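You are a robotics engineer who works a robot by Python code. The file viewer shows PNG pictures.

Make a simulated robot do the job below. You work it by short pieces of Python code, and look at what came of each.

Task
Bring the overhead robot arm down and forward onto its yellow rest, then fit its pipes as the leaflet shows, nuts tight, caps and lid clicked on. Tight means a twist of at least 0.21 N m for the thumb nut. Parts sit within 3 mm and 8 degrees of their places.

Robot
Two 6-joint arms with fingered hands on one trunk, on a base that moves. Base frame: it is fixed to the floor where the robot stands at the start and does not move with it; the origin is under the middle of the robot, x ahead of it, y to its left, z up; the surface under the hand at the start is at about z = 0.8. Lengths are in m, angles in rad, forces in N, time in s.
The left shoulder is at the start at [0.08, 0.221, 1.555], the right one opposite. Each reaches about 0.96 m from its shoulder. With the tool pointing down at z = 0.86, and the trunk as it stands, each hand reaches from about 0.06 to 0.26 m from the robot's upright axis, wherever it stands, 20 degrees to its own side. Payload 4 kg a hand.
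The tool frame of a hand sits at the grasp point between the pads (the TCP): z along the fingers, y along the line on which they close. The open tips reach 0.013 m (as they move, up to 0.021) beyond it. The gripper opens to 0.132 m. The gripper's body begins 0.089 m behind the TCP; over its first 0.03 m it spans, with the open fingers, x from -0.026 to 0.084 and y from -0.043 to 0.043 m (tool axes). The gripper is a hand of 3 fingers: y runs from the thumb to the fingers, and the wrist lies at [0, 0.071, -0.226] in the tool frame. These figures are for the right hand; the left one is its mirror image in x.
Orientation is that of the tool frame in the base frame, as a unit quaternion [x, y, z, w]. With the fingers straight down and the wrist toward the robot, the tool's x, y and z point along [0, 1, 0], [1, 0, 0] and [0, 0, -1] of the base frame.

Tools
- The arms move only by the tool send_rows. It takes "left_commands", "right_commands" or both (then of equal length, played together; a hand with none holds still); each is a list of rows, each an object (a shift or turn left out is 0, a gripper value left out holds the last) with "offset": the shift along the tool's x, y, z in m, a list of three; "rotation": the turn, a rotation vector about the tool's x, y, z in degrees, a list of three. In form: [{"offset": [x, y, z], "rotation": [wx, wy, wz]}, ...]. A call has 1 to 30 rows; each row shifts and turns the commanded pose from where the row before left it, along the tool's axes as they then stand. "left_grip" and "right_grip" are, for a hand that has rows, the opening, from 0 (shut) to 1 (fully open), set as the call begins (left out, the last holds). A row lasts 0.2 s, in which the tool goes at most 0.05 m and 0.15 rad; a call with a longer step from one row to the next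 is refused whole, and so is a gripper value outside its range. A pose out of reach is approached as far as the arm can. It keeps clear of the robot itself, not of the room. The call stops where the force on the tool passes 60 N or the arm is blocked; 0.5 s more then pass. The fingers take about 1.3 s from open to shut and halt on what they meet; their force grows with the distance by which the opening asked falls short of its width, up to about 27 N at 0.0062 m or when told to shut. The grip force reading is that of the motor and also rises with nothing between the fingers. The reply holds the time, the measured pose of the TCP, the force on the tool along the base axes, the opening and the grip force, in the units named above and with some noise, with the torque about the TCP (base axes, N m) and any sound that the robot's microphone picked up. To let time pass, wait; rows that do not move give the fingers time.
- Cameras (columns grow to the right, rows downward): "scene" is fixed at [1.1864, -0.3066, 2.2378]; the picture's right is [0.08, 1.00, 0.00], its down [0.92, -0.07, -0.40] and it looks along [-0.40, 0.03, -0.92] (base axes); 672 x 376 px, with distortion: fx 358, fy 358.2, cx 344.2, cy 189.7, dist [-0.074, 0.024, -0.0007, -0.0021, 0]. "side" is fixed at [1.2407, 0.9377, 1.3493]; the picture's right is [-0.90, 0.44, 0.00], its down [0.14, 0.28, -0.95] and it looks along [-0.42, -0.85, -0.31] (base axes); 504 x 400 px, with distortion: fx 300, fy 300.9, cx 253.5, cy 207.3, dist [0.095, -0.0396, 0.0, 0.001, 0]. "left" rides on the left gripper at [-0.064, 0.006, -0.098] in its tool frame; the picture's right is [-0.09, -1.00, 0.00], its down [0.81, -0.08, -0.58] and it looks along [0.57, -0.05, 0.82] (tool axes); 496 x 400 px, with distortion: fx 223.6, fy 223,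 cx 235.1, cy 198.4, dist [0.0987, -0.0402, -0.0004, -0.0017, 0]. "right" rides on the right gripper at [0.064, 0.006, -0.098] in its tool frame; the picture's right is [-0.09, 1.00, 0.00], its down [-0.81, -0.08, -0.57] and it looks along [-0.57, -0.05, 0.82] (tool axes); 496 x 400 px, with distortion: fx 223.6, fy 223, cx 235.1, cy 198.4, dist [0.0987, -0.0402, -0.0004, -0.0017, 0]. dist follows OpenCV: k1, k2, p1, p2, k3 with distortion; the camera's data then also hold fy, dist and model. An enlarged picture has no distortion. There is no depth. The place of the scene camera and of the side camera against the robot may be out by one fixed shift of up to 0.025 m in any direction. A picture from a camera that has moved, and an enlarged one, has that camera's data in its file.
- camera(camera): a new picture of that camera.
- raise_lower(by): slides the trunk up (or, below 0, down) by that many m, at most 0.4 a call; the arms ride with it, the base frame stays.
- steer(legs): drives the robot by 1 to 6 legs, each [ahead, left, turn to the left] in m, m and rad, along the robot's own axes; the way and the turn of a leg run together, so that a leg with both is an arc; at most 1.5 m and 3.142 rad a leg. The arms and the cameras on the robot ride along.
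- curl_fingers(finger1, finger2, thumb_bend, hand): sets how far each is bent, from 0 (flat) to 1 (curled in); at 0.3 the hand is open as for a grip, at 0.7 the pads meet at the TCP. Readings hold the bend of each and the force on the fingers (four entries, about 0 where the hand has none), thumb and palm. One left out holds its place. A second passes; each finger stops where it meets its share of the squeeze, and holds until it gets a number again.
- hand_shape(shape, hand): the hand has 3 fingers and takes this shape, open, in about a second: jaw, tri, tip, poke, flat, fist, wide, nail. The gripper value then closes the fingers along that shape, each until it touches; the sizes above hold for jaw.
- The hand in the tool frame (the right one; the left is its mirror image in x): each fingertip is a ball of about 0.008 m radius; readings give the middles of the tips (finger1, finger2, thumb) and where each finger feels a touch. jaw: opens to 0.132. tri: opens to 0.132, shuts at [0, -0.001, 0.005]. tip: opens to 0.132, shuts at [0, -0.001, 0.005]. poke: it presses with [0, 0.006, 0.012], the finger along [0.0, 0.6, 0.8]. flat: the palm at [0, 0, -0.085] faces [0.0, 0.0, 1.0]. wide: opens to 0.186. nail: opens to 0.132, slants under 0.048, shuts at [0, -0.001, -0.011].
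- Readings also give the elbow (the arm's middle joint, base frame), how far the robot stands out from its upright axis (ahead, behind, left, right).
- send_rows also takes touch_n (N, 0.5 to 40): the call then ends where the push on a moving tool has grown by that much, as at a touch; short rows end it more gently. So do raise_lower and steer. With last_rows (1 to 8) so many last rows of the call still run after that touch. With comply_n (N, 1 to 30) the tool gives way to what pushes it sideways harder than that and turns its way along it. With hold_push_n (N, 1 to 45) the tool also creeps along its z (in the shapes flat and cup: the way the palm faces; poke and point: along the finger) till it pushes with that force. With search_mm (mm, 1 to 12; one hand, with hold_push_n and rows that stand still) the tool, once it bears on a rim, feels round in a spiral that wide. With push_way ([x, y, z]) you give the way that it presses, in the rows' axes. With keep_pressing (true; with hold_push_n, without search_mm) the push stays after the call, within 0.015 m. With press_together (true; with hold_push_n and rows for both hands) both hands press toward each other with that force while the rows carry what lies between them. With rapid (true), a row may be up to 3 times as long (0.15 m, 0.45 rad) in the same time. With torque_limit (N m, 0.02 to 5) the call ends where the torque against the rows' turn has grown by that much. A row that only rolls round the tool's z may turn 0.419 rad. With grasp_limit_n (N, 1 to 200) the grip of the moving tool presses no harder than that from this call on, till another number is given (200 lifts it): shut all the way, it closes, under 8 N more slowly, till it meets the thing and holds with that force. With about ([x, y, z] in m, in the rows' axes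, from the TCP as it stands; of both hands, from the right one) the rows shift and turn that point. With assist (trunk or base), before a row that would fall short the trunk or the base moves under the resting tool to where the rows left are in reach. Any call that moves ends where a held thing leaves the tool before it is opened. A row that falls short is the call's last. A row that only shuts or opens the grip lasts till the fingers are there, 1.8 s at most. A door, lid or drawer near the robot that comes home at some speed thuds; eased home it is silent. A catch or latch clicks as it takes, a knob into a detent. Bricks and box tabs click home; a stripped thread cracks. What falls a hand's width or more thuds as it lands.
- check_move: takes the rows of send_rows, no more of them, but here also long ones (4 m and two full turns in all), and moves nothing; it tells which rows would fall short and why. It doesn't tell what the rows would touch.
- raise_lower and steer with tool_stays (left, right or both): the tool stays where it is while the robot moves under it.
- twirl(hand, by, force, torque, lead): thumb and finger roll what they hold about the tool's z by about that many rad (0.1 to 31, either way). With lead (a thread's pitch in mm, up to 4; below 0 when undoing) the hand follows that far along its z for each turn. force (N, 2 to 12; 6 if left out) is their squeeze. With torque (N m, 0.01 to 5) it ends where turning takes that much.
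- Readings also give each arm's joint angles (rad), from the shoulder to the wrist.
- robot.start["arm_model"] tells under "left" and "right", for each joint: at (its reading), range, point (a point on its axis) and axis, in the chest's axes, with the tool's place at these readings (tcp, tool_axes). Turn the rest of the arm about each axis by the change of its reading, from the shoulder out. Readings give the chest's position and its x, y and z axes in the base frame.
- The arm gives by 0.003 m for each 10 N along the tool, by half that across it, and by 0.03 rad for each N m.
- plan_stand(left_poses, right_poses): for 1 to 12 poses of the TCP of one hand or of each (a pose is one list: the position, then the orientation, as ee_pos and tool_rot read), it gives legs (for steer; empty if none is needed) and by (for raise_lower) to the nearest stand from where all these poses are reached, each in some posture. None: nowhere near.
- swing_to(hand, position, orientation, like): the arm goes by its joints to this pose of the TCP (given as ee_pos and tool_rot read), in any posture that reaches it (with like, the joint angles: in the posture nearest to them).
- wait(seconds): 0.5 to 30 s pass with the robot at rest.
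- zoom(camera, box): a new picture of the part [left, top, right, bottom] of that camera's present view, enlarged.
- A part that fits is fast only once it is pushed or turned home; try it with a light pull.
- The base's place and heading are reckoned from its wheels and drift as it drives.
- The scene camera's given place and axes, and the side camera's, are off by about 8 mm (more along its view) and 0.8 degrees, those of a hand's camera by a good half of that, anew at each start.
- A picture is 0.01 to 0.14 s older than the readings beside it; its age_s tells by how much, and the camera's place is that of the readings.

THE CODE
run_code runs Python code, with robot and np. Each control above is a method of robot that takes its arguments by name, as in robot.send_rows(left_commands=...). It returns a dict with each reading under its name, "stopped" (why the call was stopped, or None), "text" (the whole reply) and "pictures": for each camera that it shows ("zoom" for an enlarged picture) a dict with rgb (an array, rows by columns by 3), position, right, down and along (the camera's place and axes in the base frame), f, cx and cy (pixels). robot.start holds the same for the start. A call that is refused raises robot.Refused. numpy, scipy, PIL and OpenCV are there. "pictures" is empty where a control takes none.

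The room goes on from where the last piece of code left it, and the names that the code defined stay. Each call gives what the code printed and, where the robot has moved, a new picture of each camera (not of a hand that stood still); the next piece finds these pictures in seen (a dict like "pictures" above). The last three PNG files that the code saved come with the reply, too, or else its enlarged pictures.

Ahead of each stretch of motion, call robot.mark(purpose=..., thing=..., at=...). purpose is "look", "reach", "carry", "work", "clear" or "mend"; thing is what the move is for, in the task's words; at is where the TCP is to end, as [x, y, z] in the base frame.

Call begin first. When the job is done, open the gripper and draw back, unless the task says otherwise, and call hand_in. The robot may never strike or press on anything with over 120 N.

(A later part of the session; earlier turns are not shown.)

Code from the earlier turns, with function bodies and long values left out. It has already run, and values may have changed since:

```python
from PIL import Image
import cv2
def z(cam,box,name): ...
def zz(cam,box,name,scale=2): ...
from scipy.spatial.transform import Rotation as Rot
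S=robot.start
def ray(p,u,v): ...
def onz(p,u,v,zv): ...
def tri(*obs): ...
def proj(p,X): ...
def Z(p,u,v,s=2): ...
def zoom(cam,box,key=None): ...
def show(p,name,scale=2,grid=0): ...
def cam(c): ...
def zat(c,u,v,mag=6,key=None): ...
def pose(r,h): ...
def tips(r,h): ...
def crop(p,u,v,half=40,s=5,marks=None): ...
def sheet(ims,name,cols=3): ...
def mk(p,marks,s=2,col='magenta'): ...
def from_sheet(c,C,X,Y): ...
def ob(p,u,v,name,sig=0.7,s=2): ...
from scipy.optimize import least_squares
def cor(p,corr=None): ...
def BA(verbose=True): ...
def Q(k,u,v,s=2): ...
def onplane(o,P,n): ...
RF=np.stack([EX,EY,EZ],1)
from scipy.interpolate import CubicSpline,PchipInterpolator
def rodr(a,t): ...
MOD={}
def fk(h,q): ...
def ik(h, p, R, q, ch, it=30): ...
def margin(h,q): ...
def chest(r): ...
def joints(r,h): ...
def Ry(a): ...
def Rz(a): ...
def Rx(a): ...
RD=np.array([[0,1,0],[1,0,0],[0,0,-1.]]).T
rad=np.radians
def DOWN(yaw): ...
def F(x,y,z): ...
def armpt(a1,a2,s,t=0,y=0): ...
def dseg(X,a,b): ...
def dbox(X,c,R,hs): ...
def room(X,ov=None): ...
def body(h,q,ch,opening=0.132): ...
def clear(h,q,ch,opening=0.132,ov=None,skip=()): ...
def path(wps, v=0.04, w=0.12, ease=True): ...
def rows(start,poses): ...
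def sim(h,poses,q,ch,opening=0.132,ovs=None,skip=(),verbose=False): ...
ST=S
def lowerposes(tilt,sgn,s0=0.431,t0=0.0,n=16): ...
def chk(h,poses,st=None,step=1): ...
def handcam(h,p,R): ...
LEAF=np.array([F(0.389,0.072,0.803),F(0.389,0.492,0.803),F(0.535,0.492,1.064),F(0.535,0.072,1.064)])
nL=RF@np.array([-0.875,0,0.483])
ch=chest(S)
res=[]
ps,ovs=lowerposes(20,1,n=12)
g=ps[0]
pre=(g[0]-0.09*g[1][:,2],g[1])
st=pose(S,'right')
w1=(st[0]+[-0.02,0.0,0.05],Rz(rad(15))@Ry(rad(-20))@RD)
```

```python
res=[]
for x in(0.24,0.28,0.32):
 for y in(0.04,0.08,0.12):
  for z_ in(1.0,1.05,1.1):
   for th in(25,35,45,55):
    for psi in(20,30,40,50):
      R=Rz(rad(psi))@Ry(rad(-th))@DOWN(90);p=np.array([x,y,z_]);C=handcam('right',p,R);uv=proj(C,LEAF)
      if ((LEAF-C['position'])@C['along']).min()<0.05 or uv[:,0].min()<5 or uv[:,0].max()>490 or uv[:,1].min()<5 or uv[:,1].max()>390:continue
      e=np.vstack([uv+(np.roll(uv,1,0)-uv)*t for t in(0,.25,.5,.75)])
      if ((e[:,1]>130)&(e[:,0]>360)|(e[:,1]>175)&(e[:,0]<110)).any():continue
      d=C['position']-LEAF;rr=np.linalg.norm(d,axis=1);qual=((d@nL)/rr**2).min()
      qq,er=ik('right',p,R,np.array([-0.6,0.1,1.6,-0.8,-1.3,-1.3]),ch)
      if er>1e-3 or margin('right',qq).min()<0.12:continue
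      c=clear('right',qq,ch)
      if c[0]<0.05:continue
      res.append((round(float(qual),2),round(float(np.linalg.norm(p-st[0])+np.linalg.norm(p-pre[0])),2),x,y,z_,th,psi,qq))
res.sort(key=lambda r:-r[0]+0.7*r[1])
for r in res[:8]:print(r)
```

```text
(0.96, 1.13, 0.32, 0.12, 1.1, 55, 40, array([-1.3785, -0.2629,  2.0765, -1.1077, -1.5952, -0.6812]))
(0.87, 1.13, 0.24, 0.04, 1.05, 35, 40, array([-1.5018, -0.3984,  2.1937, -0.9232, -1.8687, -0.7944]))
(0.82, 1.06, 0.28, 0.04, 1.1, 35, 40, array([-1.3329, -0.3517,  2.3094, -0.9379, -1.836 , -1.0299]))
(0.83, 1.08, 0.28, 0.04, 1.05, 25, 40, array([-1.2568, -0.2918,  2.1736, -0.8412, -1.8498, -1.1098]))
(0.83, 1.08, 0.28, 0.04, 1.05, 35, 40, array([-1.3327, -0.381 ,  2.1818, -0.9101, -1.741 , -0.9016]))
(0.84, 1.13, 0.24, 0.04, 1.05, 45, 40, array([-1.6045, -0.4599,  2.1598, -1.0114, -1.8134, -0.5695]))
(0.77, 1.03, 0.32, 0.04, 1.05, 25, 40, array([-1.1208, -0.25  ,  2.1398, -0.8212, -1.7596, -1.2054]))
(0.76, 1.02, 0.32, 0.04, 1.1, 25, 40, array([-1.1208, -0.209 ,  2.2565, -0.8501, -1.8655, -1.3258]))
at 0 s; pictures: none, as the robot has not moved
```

```python
look=(np.array([0.28,0.04,1.06]),Rz(rad(40))@Ry(rad(-35))@DOWN(90))
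w1=(np.array([0.52,-0.36,0.985]),Rz(rad(10))@Ry(rad(-18))@DOWN(10))
w2=(np.array([0.39,-0.17,1.04]),Rz(rad(25))@Ry(rad(-30))@DOWN(50))
P1=path([st,w1,w2,look],v=0.04,w=0.125)
r1=sim('right',P1,joints(S,'right'),ch);print(r1)
print(chk('right',P1))
P2=path([look,(np.array([0.48,-0.14,1.27]),Rz(rad(12))@Ry(rad(-33))@DOWN(90)),pre,g],v=0.07,w=0.2)
r2=sim('right',P2,r1['q'],ch);print(r2)
print(sim('right',ps,r2['q'],ch,0.06,ovs,skip=[('finger','ovwr'),('finger','ovfore')]))
print(chk('right',P1[2::3]+[look]+P2+ps[1:]))
```

```text
{'q': array([-1.3329, -0.3769,  2.2083, -0.9145, -1.76  , -0.9262]), 'margin': array([ 0.5346,  0.6714,  0.2589,  1.9479, -0.0673,  1.9933]), 'err': np.float64(0.0), 'dq': np.float64(0.27), 'clear': (0.06489185012026413, 'wrist', 'ovwr', 2), 'n': 21}
right hand would fall short: row 1, 2, 3, 4, 5, 6, 7, 8, 9, 10 (row 1: joint 5 at its end (1 is at the shoulder); short by 0.01 m and 0.052 rad; another posture of the arm reaches the last pose; with assist the robot looks for a place from which the rows are in reach)
{'q': array([-0.1416,  0.5655,  1.8009, -0.8334, -1.8747, -1.6438]), 'margin': array([ 0.6134,  0.7652,  0.0327,  1.9383, -0.0501,  1.0899]), 'err': np.float64(0.0001), 'dq': np.float64(0.22), 'clear': (0.03298591290097967, 'finger', 'ovwr', 10), 'n': 11}
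{'q': array([-1.2372, -0.5579,  1.5687, -1.0952, -1.7918,  0.4455]), 'margin': array([0.6303, 0.5666, 0.4194, 1.6216, 0.1324, 1.3582]), 'err': np.float64(0.0001), 'dq': np.float64(0.32), 'clear': (0.04368716653415776, 'palm', 'ovwr', 1), 'n': 12}
right hand would fall short: row 1, 2, 3, 4, 5, 6, 7, 8, 9, 10, 11, 12, 13, 14, 15, 16, 17, 18, 19, 20 (row 1: joint 5 at its end (1 is at the shoulder); short by 0.048 m and 0.297 rad; another posture of the arm reaches the last pose; with assist the robot looks for a place from which the rows are in reach)
at 0 s; pictures: scene, side
```

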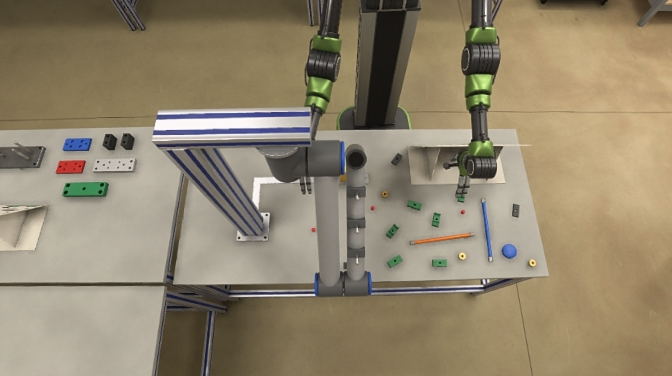

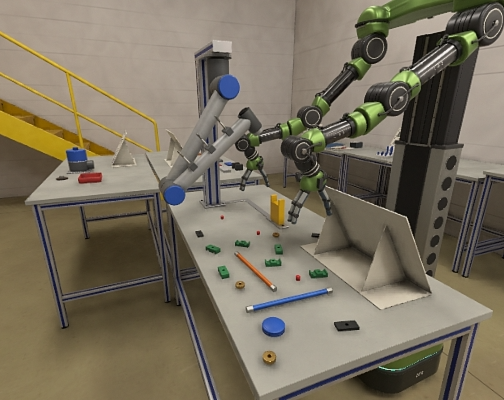

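```python
def fkw(h,q,ch):
    x,R,_,_=fk(h,q);return ch[0]+ch[1]@x,ch[1]@R
def cheff(r,h):
    ch=chest(r);p,R=fkw(h,joints(r,h),ch);return (ch[0]+np.array(r[h+'_ee_pos'])-p,ch[1])
def jpath(h,qs,ch,v=0.04,w=0.125,dqm=0.22):
    qs=np.array(qs);d=np.maximum(np.linalg.norm(np.diff(qs,axis=0)*[1.5,1.5,1.2,.6,.8,.5],axis=1),1e-3);T=np.r_[0,np.cumsum(d)];sp=PchipInterpolator(T,qs)
    tt=np.linspace(0,T[-1],200);qq=sp(tt);F_=[fkw(h,q,ch) for q in qq];pp=np.array([f[0] for f in F_]);rr=Rot.from_matrix(np.array([f[1] for f in F_]))
    ds=np.max([np.linalg.norm(np.diff(pp,axis=0),axis=1)/v,(rr[:-1].inv()*rr[1:]).magnitude()/w,np.abs(np.diff(qq,axis=0)).max(1)/dqm],0)+1e-9;ss=np.r_[0,np.cumsum(ds)]
    n=max(int(np.ceil(ss[-1]+1.1)),1);wts=np.ones(n)
    if n>=3:wts[0]=0.55;wts[-1]=0.4
    ts=np.interp(np.cumsum(wts)/wts.sum()*ss[-1],ss,tt)
    return [fkw(h,sp(t),ch) for t in ts]
ch=cheff(S,'right');q0=joints(S,'right')
qL,_=ik('right',*look,r1['q'],ch)
qv=q0+0.15*(qL-q0);qv[4]=-1.85
P1=jpath('right',[q0,qv,qL],ch)
print(sim('right',P1,q0,ch,verbose=True))
print(chk('right',P1))
```

```text
0 [ 0.578  -0.3864  0.9385] [ 0.2747  0.6268  0.7426 -0.2333 -1.9908 -0.3517] 0.0 (0.06866257944460666, 'wrist', 'ovwr')
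1 [ 0.5937 -0.3602  0.9318] [ 0.2103  0.5872  0.8009 -0.2604 -1.9344 -0.3742] 0.0 (0.04184314823673963, 'wrist', 'ovwr')
2 [ 0.6065 -0.3312  0.927 ] [ 0.1436  0.5464  0.861  -0.2885 -1.8832 -0.3975] 0.0 (0.0223341087644301, 'wrist', 'ovwr')
3 [ 0.6124 -0.2965  0.9238] [ 0.0682  0.5001  0.9291 -0.3202 -1.851  -0.4239] 0.0 (0.01593528527125889, 'wrist', 'ovwr')
4 [ 0.6095 -0.2575  0.9221] [-0.0164  0.4482  1.0054 -0.3558 -1.8414 -0.4535] 0.0 (0.0046095621708556675, 'wrist', 'ovwr')
5 [ 0.6026 -0.2192  0.9216] [-0.1018  0.3959  1.0824 -0.3918 -1.8327 -0.4833] 0.0 (-0.008850933814776463, 'finger', 'rest')
6 [ 0.592  -0.1823  0.9224] [-0.1879  0.3431  1.1601 -0.428  -1.8248 -0.5134] 0.0 (-0.017400591024392276, 'finger', 'rest')
7 [ 0.5778 -0.147   0.9246] [-0.2748  0.2898  1.2385 -0.4646 -1.8176 -0.5438] 0.0 (-0.019514407651541672, 'finger', 'rest')
8 [ 0.5603 -0.1138  0.9281] [-0.3626  0.236   1.3177 -0.5016 -1.8111 -0.5745] 0.0 (-0.007871924434914706, 'finger', 'rest')
9 [ 0.5398 -0.0831  0.9331] [-0.4514  0.1815  1.3978 -0.539  -1.8053 -0.6056] 0.0 (0.02038749281909726, 'finger', 'rest')
10 [ 0.5167 -0.0553  0.9395] [-0.5413  0.1264  1.4789 -0.5768 -1.8002 -0.637 ] 0.0 (0.02457146732420142, 'finger', 'leaflet')
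11 [ 0.4912 -0.0306  0.9475] [-0.6323  0.0706  1.561  -0.6152 -1.7957 -0.6688] 0.0 (-0.007293296555566003, 'finger', 'leaflet')
12 [ 0.4639 -0.0093  0.957 ] [-0.7246  0.014   1.6443 -0.654  -1.7919 -0.7011] 0.0 (-0.006289612441346864, 'finger', 'leaflet')
13 [0.4353 0.0084 0.9682] [-0.8183 -0.0434  1.7289 -0.6935 -1.7887 -0.7338] 0.0 (0.0324800854790587, 'finger', 'leaflet')
14 [0.4058 0.0224 0.9811] [-0.9135 -0.1018  1.8147 -0.7335 -1.786  -0.7671] 0.0 (0.07256586434520312, 'finger', 'leaflet')
15 [0.376  0.0325 0.9958] [-1.0103 -0.1611  1.9021 -0.7743 -1.784  -0.801 ] 0.0 (0.10513713105768868, 'finger', 'leaflet')
16 [0.3465 0.039  1.0123] [-1.1089 -0.2216  1.991  -0.8158 -1.7825 -0.8354] 0.0 (0.12038175853938643, 'finger', 'leaflet')
17 [0.3177 0.0418 1.0308] [-1.2093 -0.2832  2.0816 -0.8581 -1.7815 -0.8705] 0.0 (0.14165041188427666, 'finger', 'leaflet')
18 [0.2904 0.0411 1.0512] [-1.3119 -0.346   2.1741 -0.9013 -1.7811 -0.9064] 0.0 (0.16641861818701006, 'finger', 'leaflet')
19 [0.28   0.0399 1.06  ] [-1.3535 -0.3715  2.2116 -0.9188 -1.781  -0.9209] 0.0 (0.17689769350721005, 'finger', 'leaflet')
{'q': array([-1.3535, -0.3715,  2.2116, -0.9188, -1.781 , -0.9209]), 'margin': array([0.514 , 0.7804, 0.354 , 1.9436, 0.0164, 2.081 ]), 'err': np.float64(0.0), 'dq': np.float64(0.1), 'clear': (-0.019514407651541672, 'finger', 'rest', 7), 'n': 20}
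every row is in reach
at 0 s; pictures: scene, side
```

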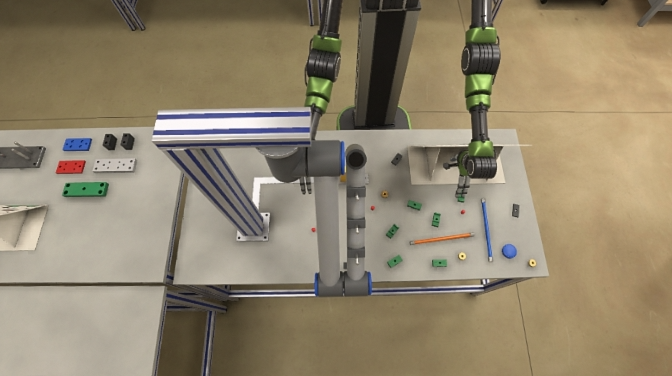

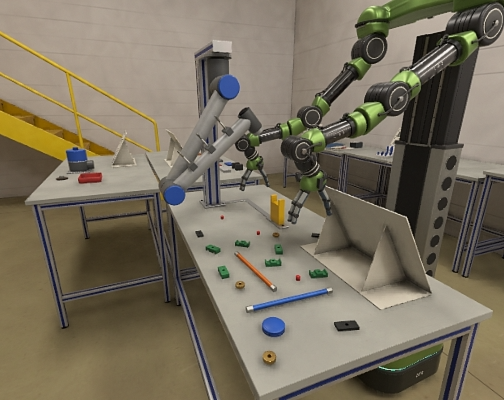

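```python
def rodv(a,t):
    K=np.array([[0,-a[2],a[1]],[a[2],0,-a[0]],[-a[1],a[0],0]]);return np.eye(3)+np.sin(t)[:,None,None]*K+(1-np.cos(t))[:,None,None]*(K@K)
def fkv(h,Qs,ch):
    m=MOD[h];N=len(Qs);R=np.tile(ch[1],(N,1,1));t=np.tile(ch[0],(N,1));Ps=[];As=[]
    for i in range(6):
        Ps.append(R@m['P'][i]+t);As.append(R@m['A'][i])
        Ri=rodv(m['A'][i],Qs[:,i]-m['q0'][i]);t=t+np.einsum('nij,nj->ni',R,m['P'][i]-Ri@m['P'][i]);R=R@Ri
    return R@m['tcp']+t,R@m['R'],Ps,As
def toolsph(h,opening,held=()):
    sg=1 if h=='right' else -1
    B=[((0,0.03,-0.175),0.042,'hand'),((0,0,-0.125),0.046,'palm'),((sg*0.068,0.006,-0.105),0.022,'cam'),((sg*0.04,0.006,-0.12),0.025,'cam')]
    o=opening/2+0.008
    for sy,xs in((1,(-0.012,0.012)),(-1,(0,))):
        for xx in xs:
            for yy,zz,r in((o,0.005,0.008),(o*.8+0.014,-0.025,0.011),(o*.45+0.024,-0.055,0.012)):B.append(((xx,sy*yy,zz),r,'finger'))
    return B+[(v,r,'held') for v,r in held]
def bodyv(h,Qs,ch,opening,held=()):
    x,R,Ps,As=fkv(h,Qs,ch);sh,el,wr=Ps[1],Ps[2],Ps[4];X=[];r=[];n=[]
    for t in np.linspace(0.2,1,5):X.append(sh+(el-sh)*t);r.append(0.055);n.append('upper')
    for t in np.linspace(0.15,0.85,6):X.append(el+(wr-el)*t);r.append(0.048);n.append('fore')
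    for s_ in(-1,1):
        X+=[el+s_*0.025*As[2],wr+s_*0.025*As[4]];r+=[0.06,0.055];n+=['elbow','wrist']
    for v,rr,nn in toolsph(h,opening,held):X.append(x+R@np.array(v,float));r.append(rr);n.append(nn)
    return np.stack(X,1),np.array(r),n,x,R
EXTRA={}
def dist_all(h,Qs,ch,opening,held=(),other=None,ov=None):
    X,r,n,x,R=bodyv(h,Qs,ch,opening,held);N,M,_=X.shape;Xf=X.reshape(-1,3);D=room(Xf,ov)
    for k,fn in EXTRA.items():D[k]=fn(Xf)
    D['column']=dbox(Xf,np.array([ch[0][0],ch[0][1],0.8])+ch[1]@np.array([-0.19,0,0]),ch[1],np.array([0.12,0.125,0.8]))
    if other is not None: D['otherarm']=(np.linalg.norm(Xf[:,None]-other[0][None],axis=2)-other[1]).min(1)
    ks=list(D);A=np.stack([D[k] for k in ks],1).reshape(N,M,-1)-r[None,:,None]
    return A,n,ks,x,R
def otherarm(r,h):
    o='left' if h=='right' else 'right';X,rr,_,_,_=bodyv(o,joints(r,o)[None],cheff(r,o),r[o+'_width']);return X[0],rr
def worst(A,n,ks):
    i=np.unravel_index(np.argmin(A),A.shape);return (round(float(A[i]),3),int(i[0]),n[i[1]],ks[i[2]])
def optpath(h,qa,qb,ch,opening=0.132,held=(),other=None,K=3,clr=0.05,init=None,N=33,ov=None):
    tk=np.linspace(0,1,K+2);tt=np.linspace(0,1,N);B=CubicSpline(tk,np.eye(K+2),bc_type='natural')(tt)
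    rng=MOD[h]['rng'];Ae,n,ks,xe,Re=dist_all(h,np.array([qa,qb]),ch,opening,held,other,ov)
    me=np.minimum(margin(h,qa)+tt[:,None]*1.0,margin(h,qb)+(1-tt[:,None])*1.0);me=np.minimum(me,0.14)
    L=max(np.linalg.norm(xe[0]-xe[1]),0.1)
    need=np.minimum(clr,np.minimum(Ae[0][None]+0.45*L*tt[:,None,None],Ae[1][None]+0.45*L*(1-tt)[:,None,None]))
    def f(v):
        Qs=B@np.vstack([qa,v.reshape(K,6),qb]);A,_,_,x,R=dist_all(h,Qs,ch,opening,held,other,ov)
        mg=np.minimum(Qs-rng[:,0],rng[:,1]-Qs)
        return np.r_[(np.diff(x,axis=0)*8).ravel(),(np.diff(R,axis=0)*1.0).ravel(),(np.diff(Qs,axis=0)*0.8).ravel(),(np.diff(x,2,axis=0)*20).ravel(),
                     (np.maximum(need-A,0).max(2)*25).ravel(),(np.maximum(me-mg,0)*8).ravel()]
    v0=(qa+(qb-qa)*tk[1:-1,None]) if init is None else np.array(init)
    s=least_squares(f,v0.ravel(),max_nfev=40)
    Qs=CubicSpline(tk,np.vstack([qa,s.x.reshape(K,6),qb]),bc_type='natural')(np.linspace(0,1,41))
    A,n,ks,x,R=dist_all(h,Qs,ch,opening,held,other,ov)
    info=dict(cost=round(s.cost,3),clear_mid=worst(A[6:-6],n,ks),clear=worst(A,n,ks),margin=np.minimum(Qs-rng[:,0],rng[:,1]-Qs).min(0),len=round(float(np.linalg.norm(np.diff(x,axis=0),axis=1).sum()),3))
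    return Qs,info
import time
t0=time.time()
init=[ik('right',*w,q0,ch)[0] for w in (w1,w2)];init=[init[0],init[1],(init[1]+qL)/2]
Qs,info=optpath('right',q0,qL,ch,other=otherarm(S,'right'),init=init,clr=0.06);print(info,time.time()-t0)
P1=jpath('right',Qs,ch);print(len(P1),np.array([p[0] for p in P1]))
print(chk('right',P1))
```

```text
{'cost': np.float64(0.616), 'clear_mid': (0.059, 6, 'finger', 'rest'), 'clear': (0.059, 12, 'finger', 'rest'), 'margin': array([ 0.514 ,  0.777 ,  0.354 ,  1.9436, -0.0139,  2.081 ]), 'len': 0.56} 1.867579698562622
21 [[ 0.5715 -0.3948  0.9374]
 [ 0.5736 -0.3831  0.9314]
 [ 0.5725 -0.3697  0.9303]
 [ 0.5679 -0.3541  0.934 ]
 [ 0.5599 -0.3357  0.9419]
 [ 0.5485 -0.314   0.9529]
 [ 0.5339 -0.2883  0.9652]
 [ 0.5171 -0.2598  0.9768]
 [ 0.4989 -0.2301  0.9865]
 [ 0.48   -0.2007  0.9945]
 [ 0.4605 -0.1728  1.0013]
 [ 0.441  -0.1468  1.0077]
 [ 0.4218 -0.1226  1.0139]
 [ 0.4031 -0.0997  1.02  ]
 [ 0.385  -0.0777  1.0261]
 [ 0.3675 -0.0559  1.0323]
 [ 0.3499 -0.0337  1.0385]
 [ 0.3315 -0.0114  1.0447]
 [ 0.3115  0.0106  1.051 ]
 [ 0.2894  0.0319  1.0574]
 [ 0.28    0.0399  1.06  ]]
every row is in reach
at 0 s; pictures: scene, side
```

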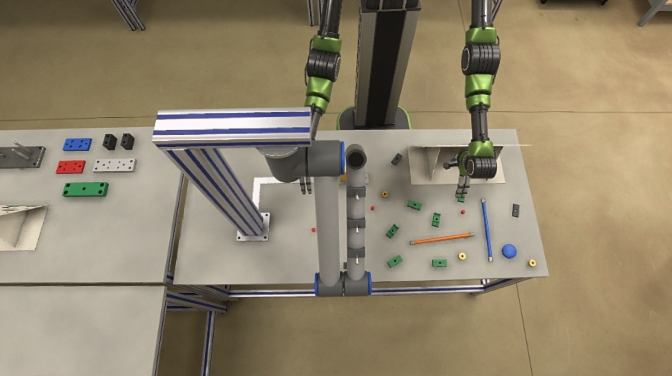

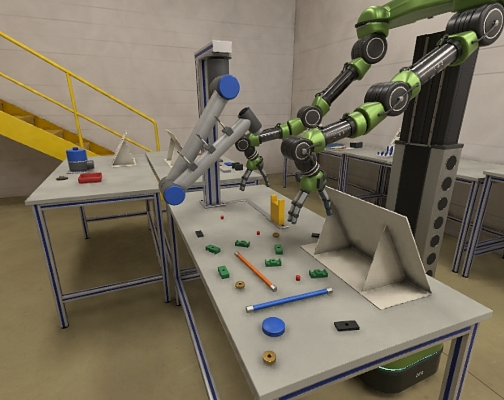

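```python
def rep(r,h,extra=()):
    p,R=pose(r,h)
    txt=[l for l in r['text'].split('\n') if not (l.startswith(('left_','right_','time','trunk travel','robot x','stands out','chest')))]
    print('t',r['time'],'stop:',r['stopped'],'|',h,p,'F',r[h+'_contact_force'],'M',r[h+'_moment'],'w',r[h+'_width'],'gf',r[h+'_grasp_force'],*[(k,r.get(h+'_'+k)) for k in extra],'|',' / '.join(txt))
def send(h,poses,grip=None,start=None,quiet=False,**kw):
    global ST
    rs=rows(start or pose(ST,h),poses)
    for i in range(0,len(rs),30):
        a={h+'_commands':rs[i:i+30]}
        if grip is not None:a[h+'_grip']=float(np.clip(grip,0,1))
        ST=robot.send_rows(**a,**kw)
        if ST['stopped']:break
    if not quiet:
        rep(ST,h);p,R=pose(ST,h);print('   err',(p-poses[-1][0])*1000,'mm',np.degrees(Rot.from_matrix(R@poses[-1][1].T).as_rotvec()),'deg; chest',ST['chest position'])
    return ST
robot.mark(purpose='look',thing='leaflet',at=look[0].tolist())
r=send('right',P1)
print(r['text'])
C=cam('right');uv=proj(cor(C),LEAF);print(uv)
show(zoom('right',[uv[:,0].min(),uv[:,1].min(),uv[:,0].max(),uv[:,1].max()]),'a.png')
```

```text
t 5.6 stop: None | right [0.2782 0.0407 1.0617] F [-0.6, 0.4, 0.3] M [0.01, -0.03, 0.02] w 0.132 gf 0.0 | right joints allow a turn about the tool's z of: [0.524, -1.745]
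   err [-1.7562  0.7502  1.7076] mm [ 0.108  -0.019   0.1241] deg; chest [0.0029, -0.0, 1.555]
time: 5.6
left_ee_pos: [0.6423, 0.1761, 0.9855]
left_tool_rot: [0.707, 0.707, -0.002, -0.001]
left_contact_force: [-1.3, -0.7, 0.0]
left_moment: [0.0, 0.03, -0.04]
left_width: 0.1316
left_grasp_force: 0.1
left_shape: jaw
left_bend: [0.3, 0.3, 0.3]
left_finger forces: [0.1, 0.0, 0.0, 0.0, 0.0, 0.0]
left_fingertips: [[-0.0123, 0.0735, 0.005], [0.0124, 0.0739, 0.0049], [0.0001, -0.0748, 0.0031]]
left_joint angles: [-0.07, 0.899, 0.0, 0.37, 0.047, -1.965, 0.072]
left_elbow: [0.3959, 0.197, 1.3505]
right_ee_pos: [0.2782, 0.0407, 1.0617]
right_tool_rot: [-0.327, 0.896, 0.104, 0.283]
right_contact_force: [-0.6, 0.4, 0.3]
right_moment: [0.01, -0.03, 0.02]
right_width: 0.132
right_grasp_force: 0.0
right_shape: jaw
right_bend: [0.3, 0.3, 0.3]
right_finger forces: [0.0, 0.0, 0.0, 0.0, 0.0, 0.0]
right_fingertips: [[0.0124, 0.074, 0.0055], [-0.0121, 0.0738, 0.0051], [0.0, -0.0747, 0.0034]]
right_joint angles: [-1.354, -0.375, 0.0, 2.215, -0.92, -1.778, -0.92]
right_elbow: [0.0575, -0.3211, 1.1934]
right joints allow a turn about the tool's z of: [0.524, -1.745]
trunk travel left (down, up): [-0.808, 0.032]
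robot x, y, heading: [0.002, -0.0023, 0.0]
stands out: [0.77, 0.29, 0.297, 0.392]
chest position: [0.0029, -0.0, 1.555]
chest axes: [[1.0, 0.0, -0.0023], [0.0, 1.0, 0.0], [0.0023, 0.0, 1.0]]
[[171.2087  24.8698]
 [337.2055 139.4114]
 [302.3651 257.3701]
 [116.9208 253.2957]]
at 6 s; pictures: scene, right, side, a.png
```

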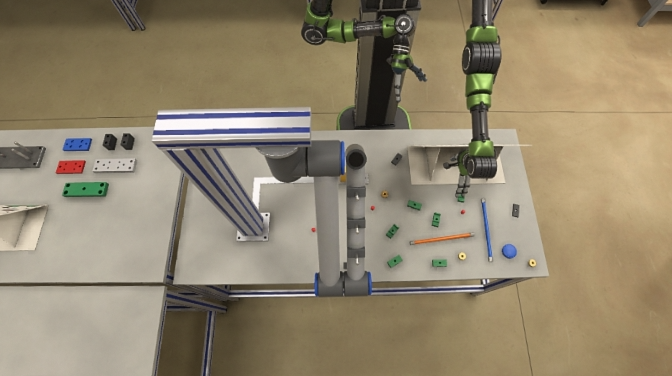

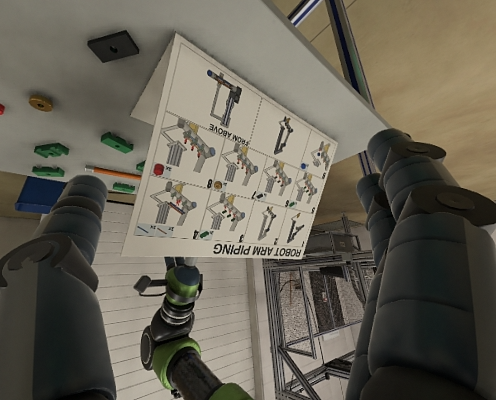

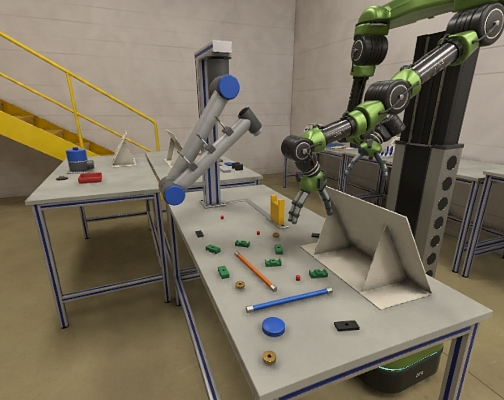

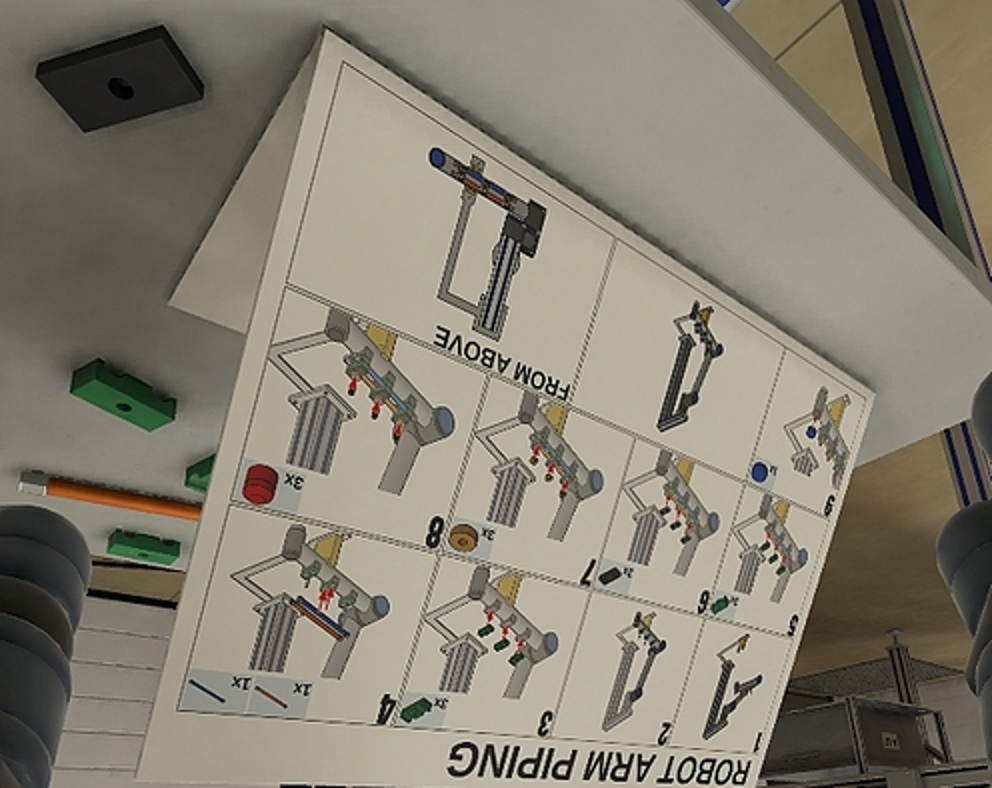

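```python
PL=zoom('right',[uv[:,0].min(),uv[:,1].min(),uv[:,0].max(),uv[:,1].max()],'Rleaf')
cp=np.array([[327,27],[876,391],[757,797],[135,778]],float);cp=(cp+.5)/2-.5   # BR, BL, TL, TR as read
nrm=lambda p,P:(P-[p['cx'],p['cy']])/p['f']
W,H=2100,1500
Hm=cv2.getPerspectiveTransform(np.float32([[W,H],[0,H],[0,0],[W,0]]),np.float32(nrm(PL,cp)))
gx,gy=np.meshgrid(np.arange(W),np.arange(H));g_=np.stack([gx,gy,np.ones_like(gx)],-1)@Hm.T;nx=g_[...,0]/g_[...,2];ny=g_[...,1]/g_[...,2]
acc=np.zeros((H,W,3));ww=np.zeros((H,W))
for u in np.linspace(150,310,5):
    for v in np.linspace(55,235,6):
        p=zat('right',u,v,6);mx=(nx*p['f']+p['cx']).astype(np.float32);my=(ny*p['f']+p['cy']).astype(np.float32)
        hh,w_=p['rgb'].shape[:2];wt=np.clip(np.minimum(np.minimum(mx,w_-1-mx),np.minimum(my,hh-1-my)),0,None)
        if wt.max()==0:continue
        acc+=cv2.remap(p['rgb'],mx,my,cv2.INTER_CUBIC)*wt[...,None];ww+=wt
LF=np.clip(acc/np.maximum(ww,1e-6)[...,None]*1.45,0,255).astype(np.uint8)
Image.fromarray(LF).save('a.png')
Image.fromarray(LF[950:1450,1150:2050]).resize((1800,1000),Image.BICUBIC).save('b.png')
Image.fromarray(LF[150:1020,1500:2050]).resize((1100,1740),Image.BICUBIC).save('c.png')
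```

```text
at 6 s; pictures: b.png, c.png
```

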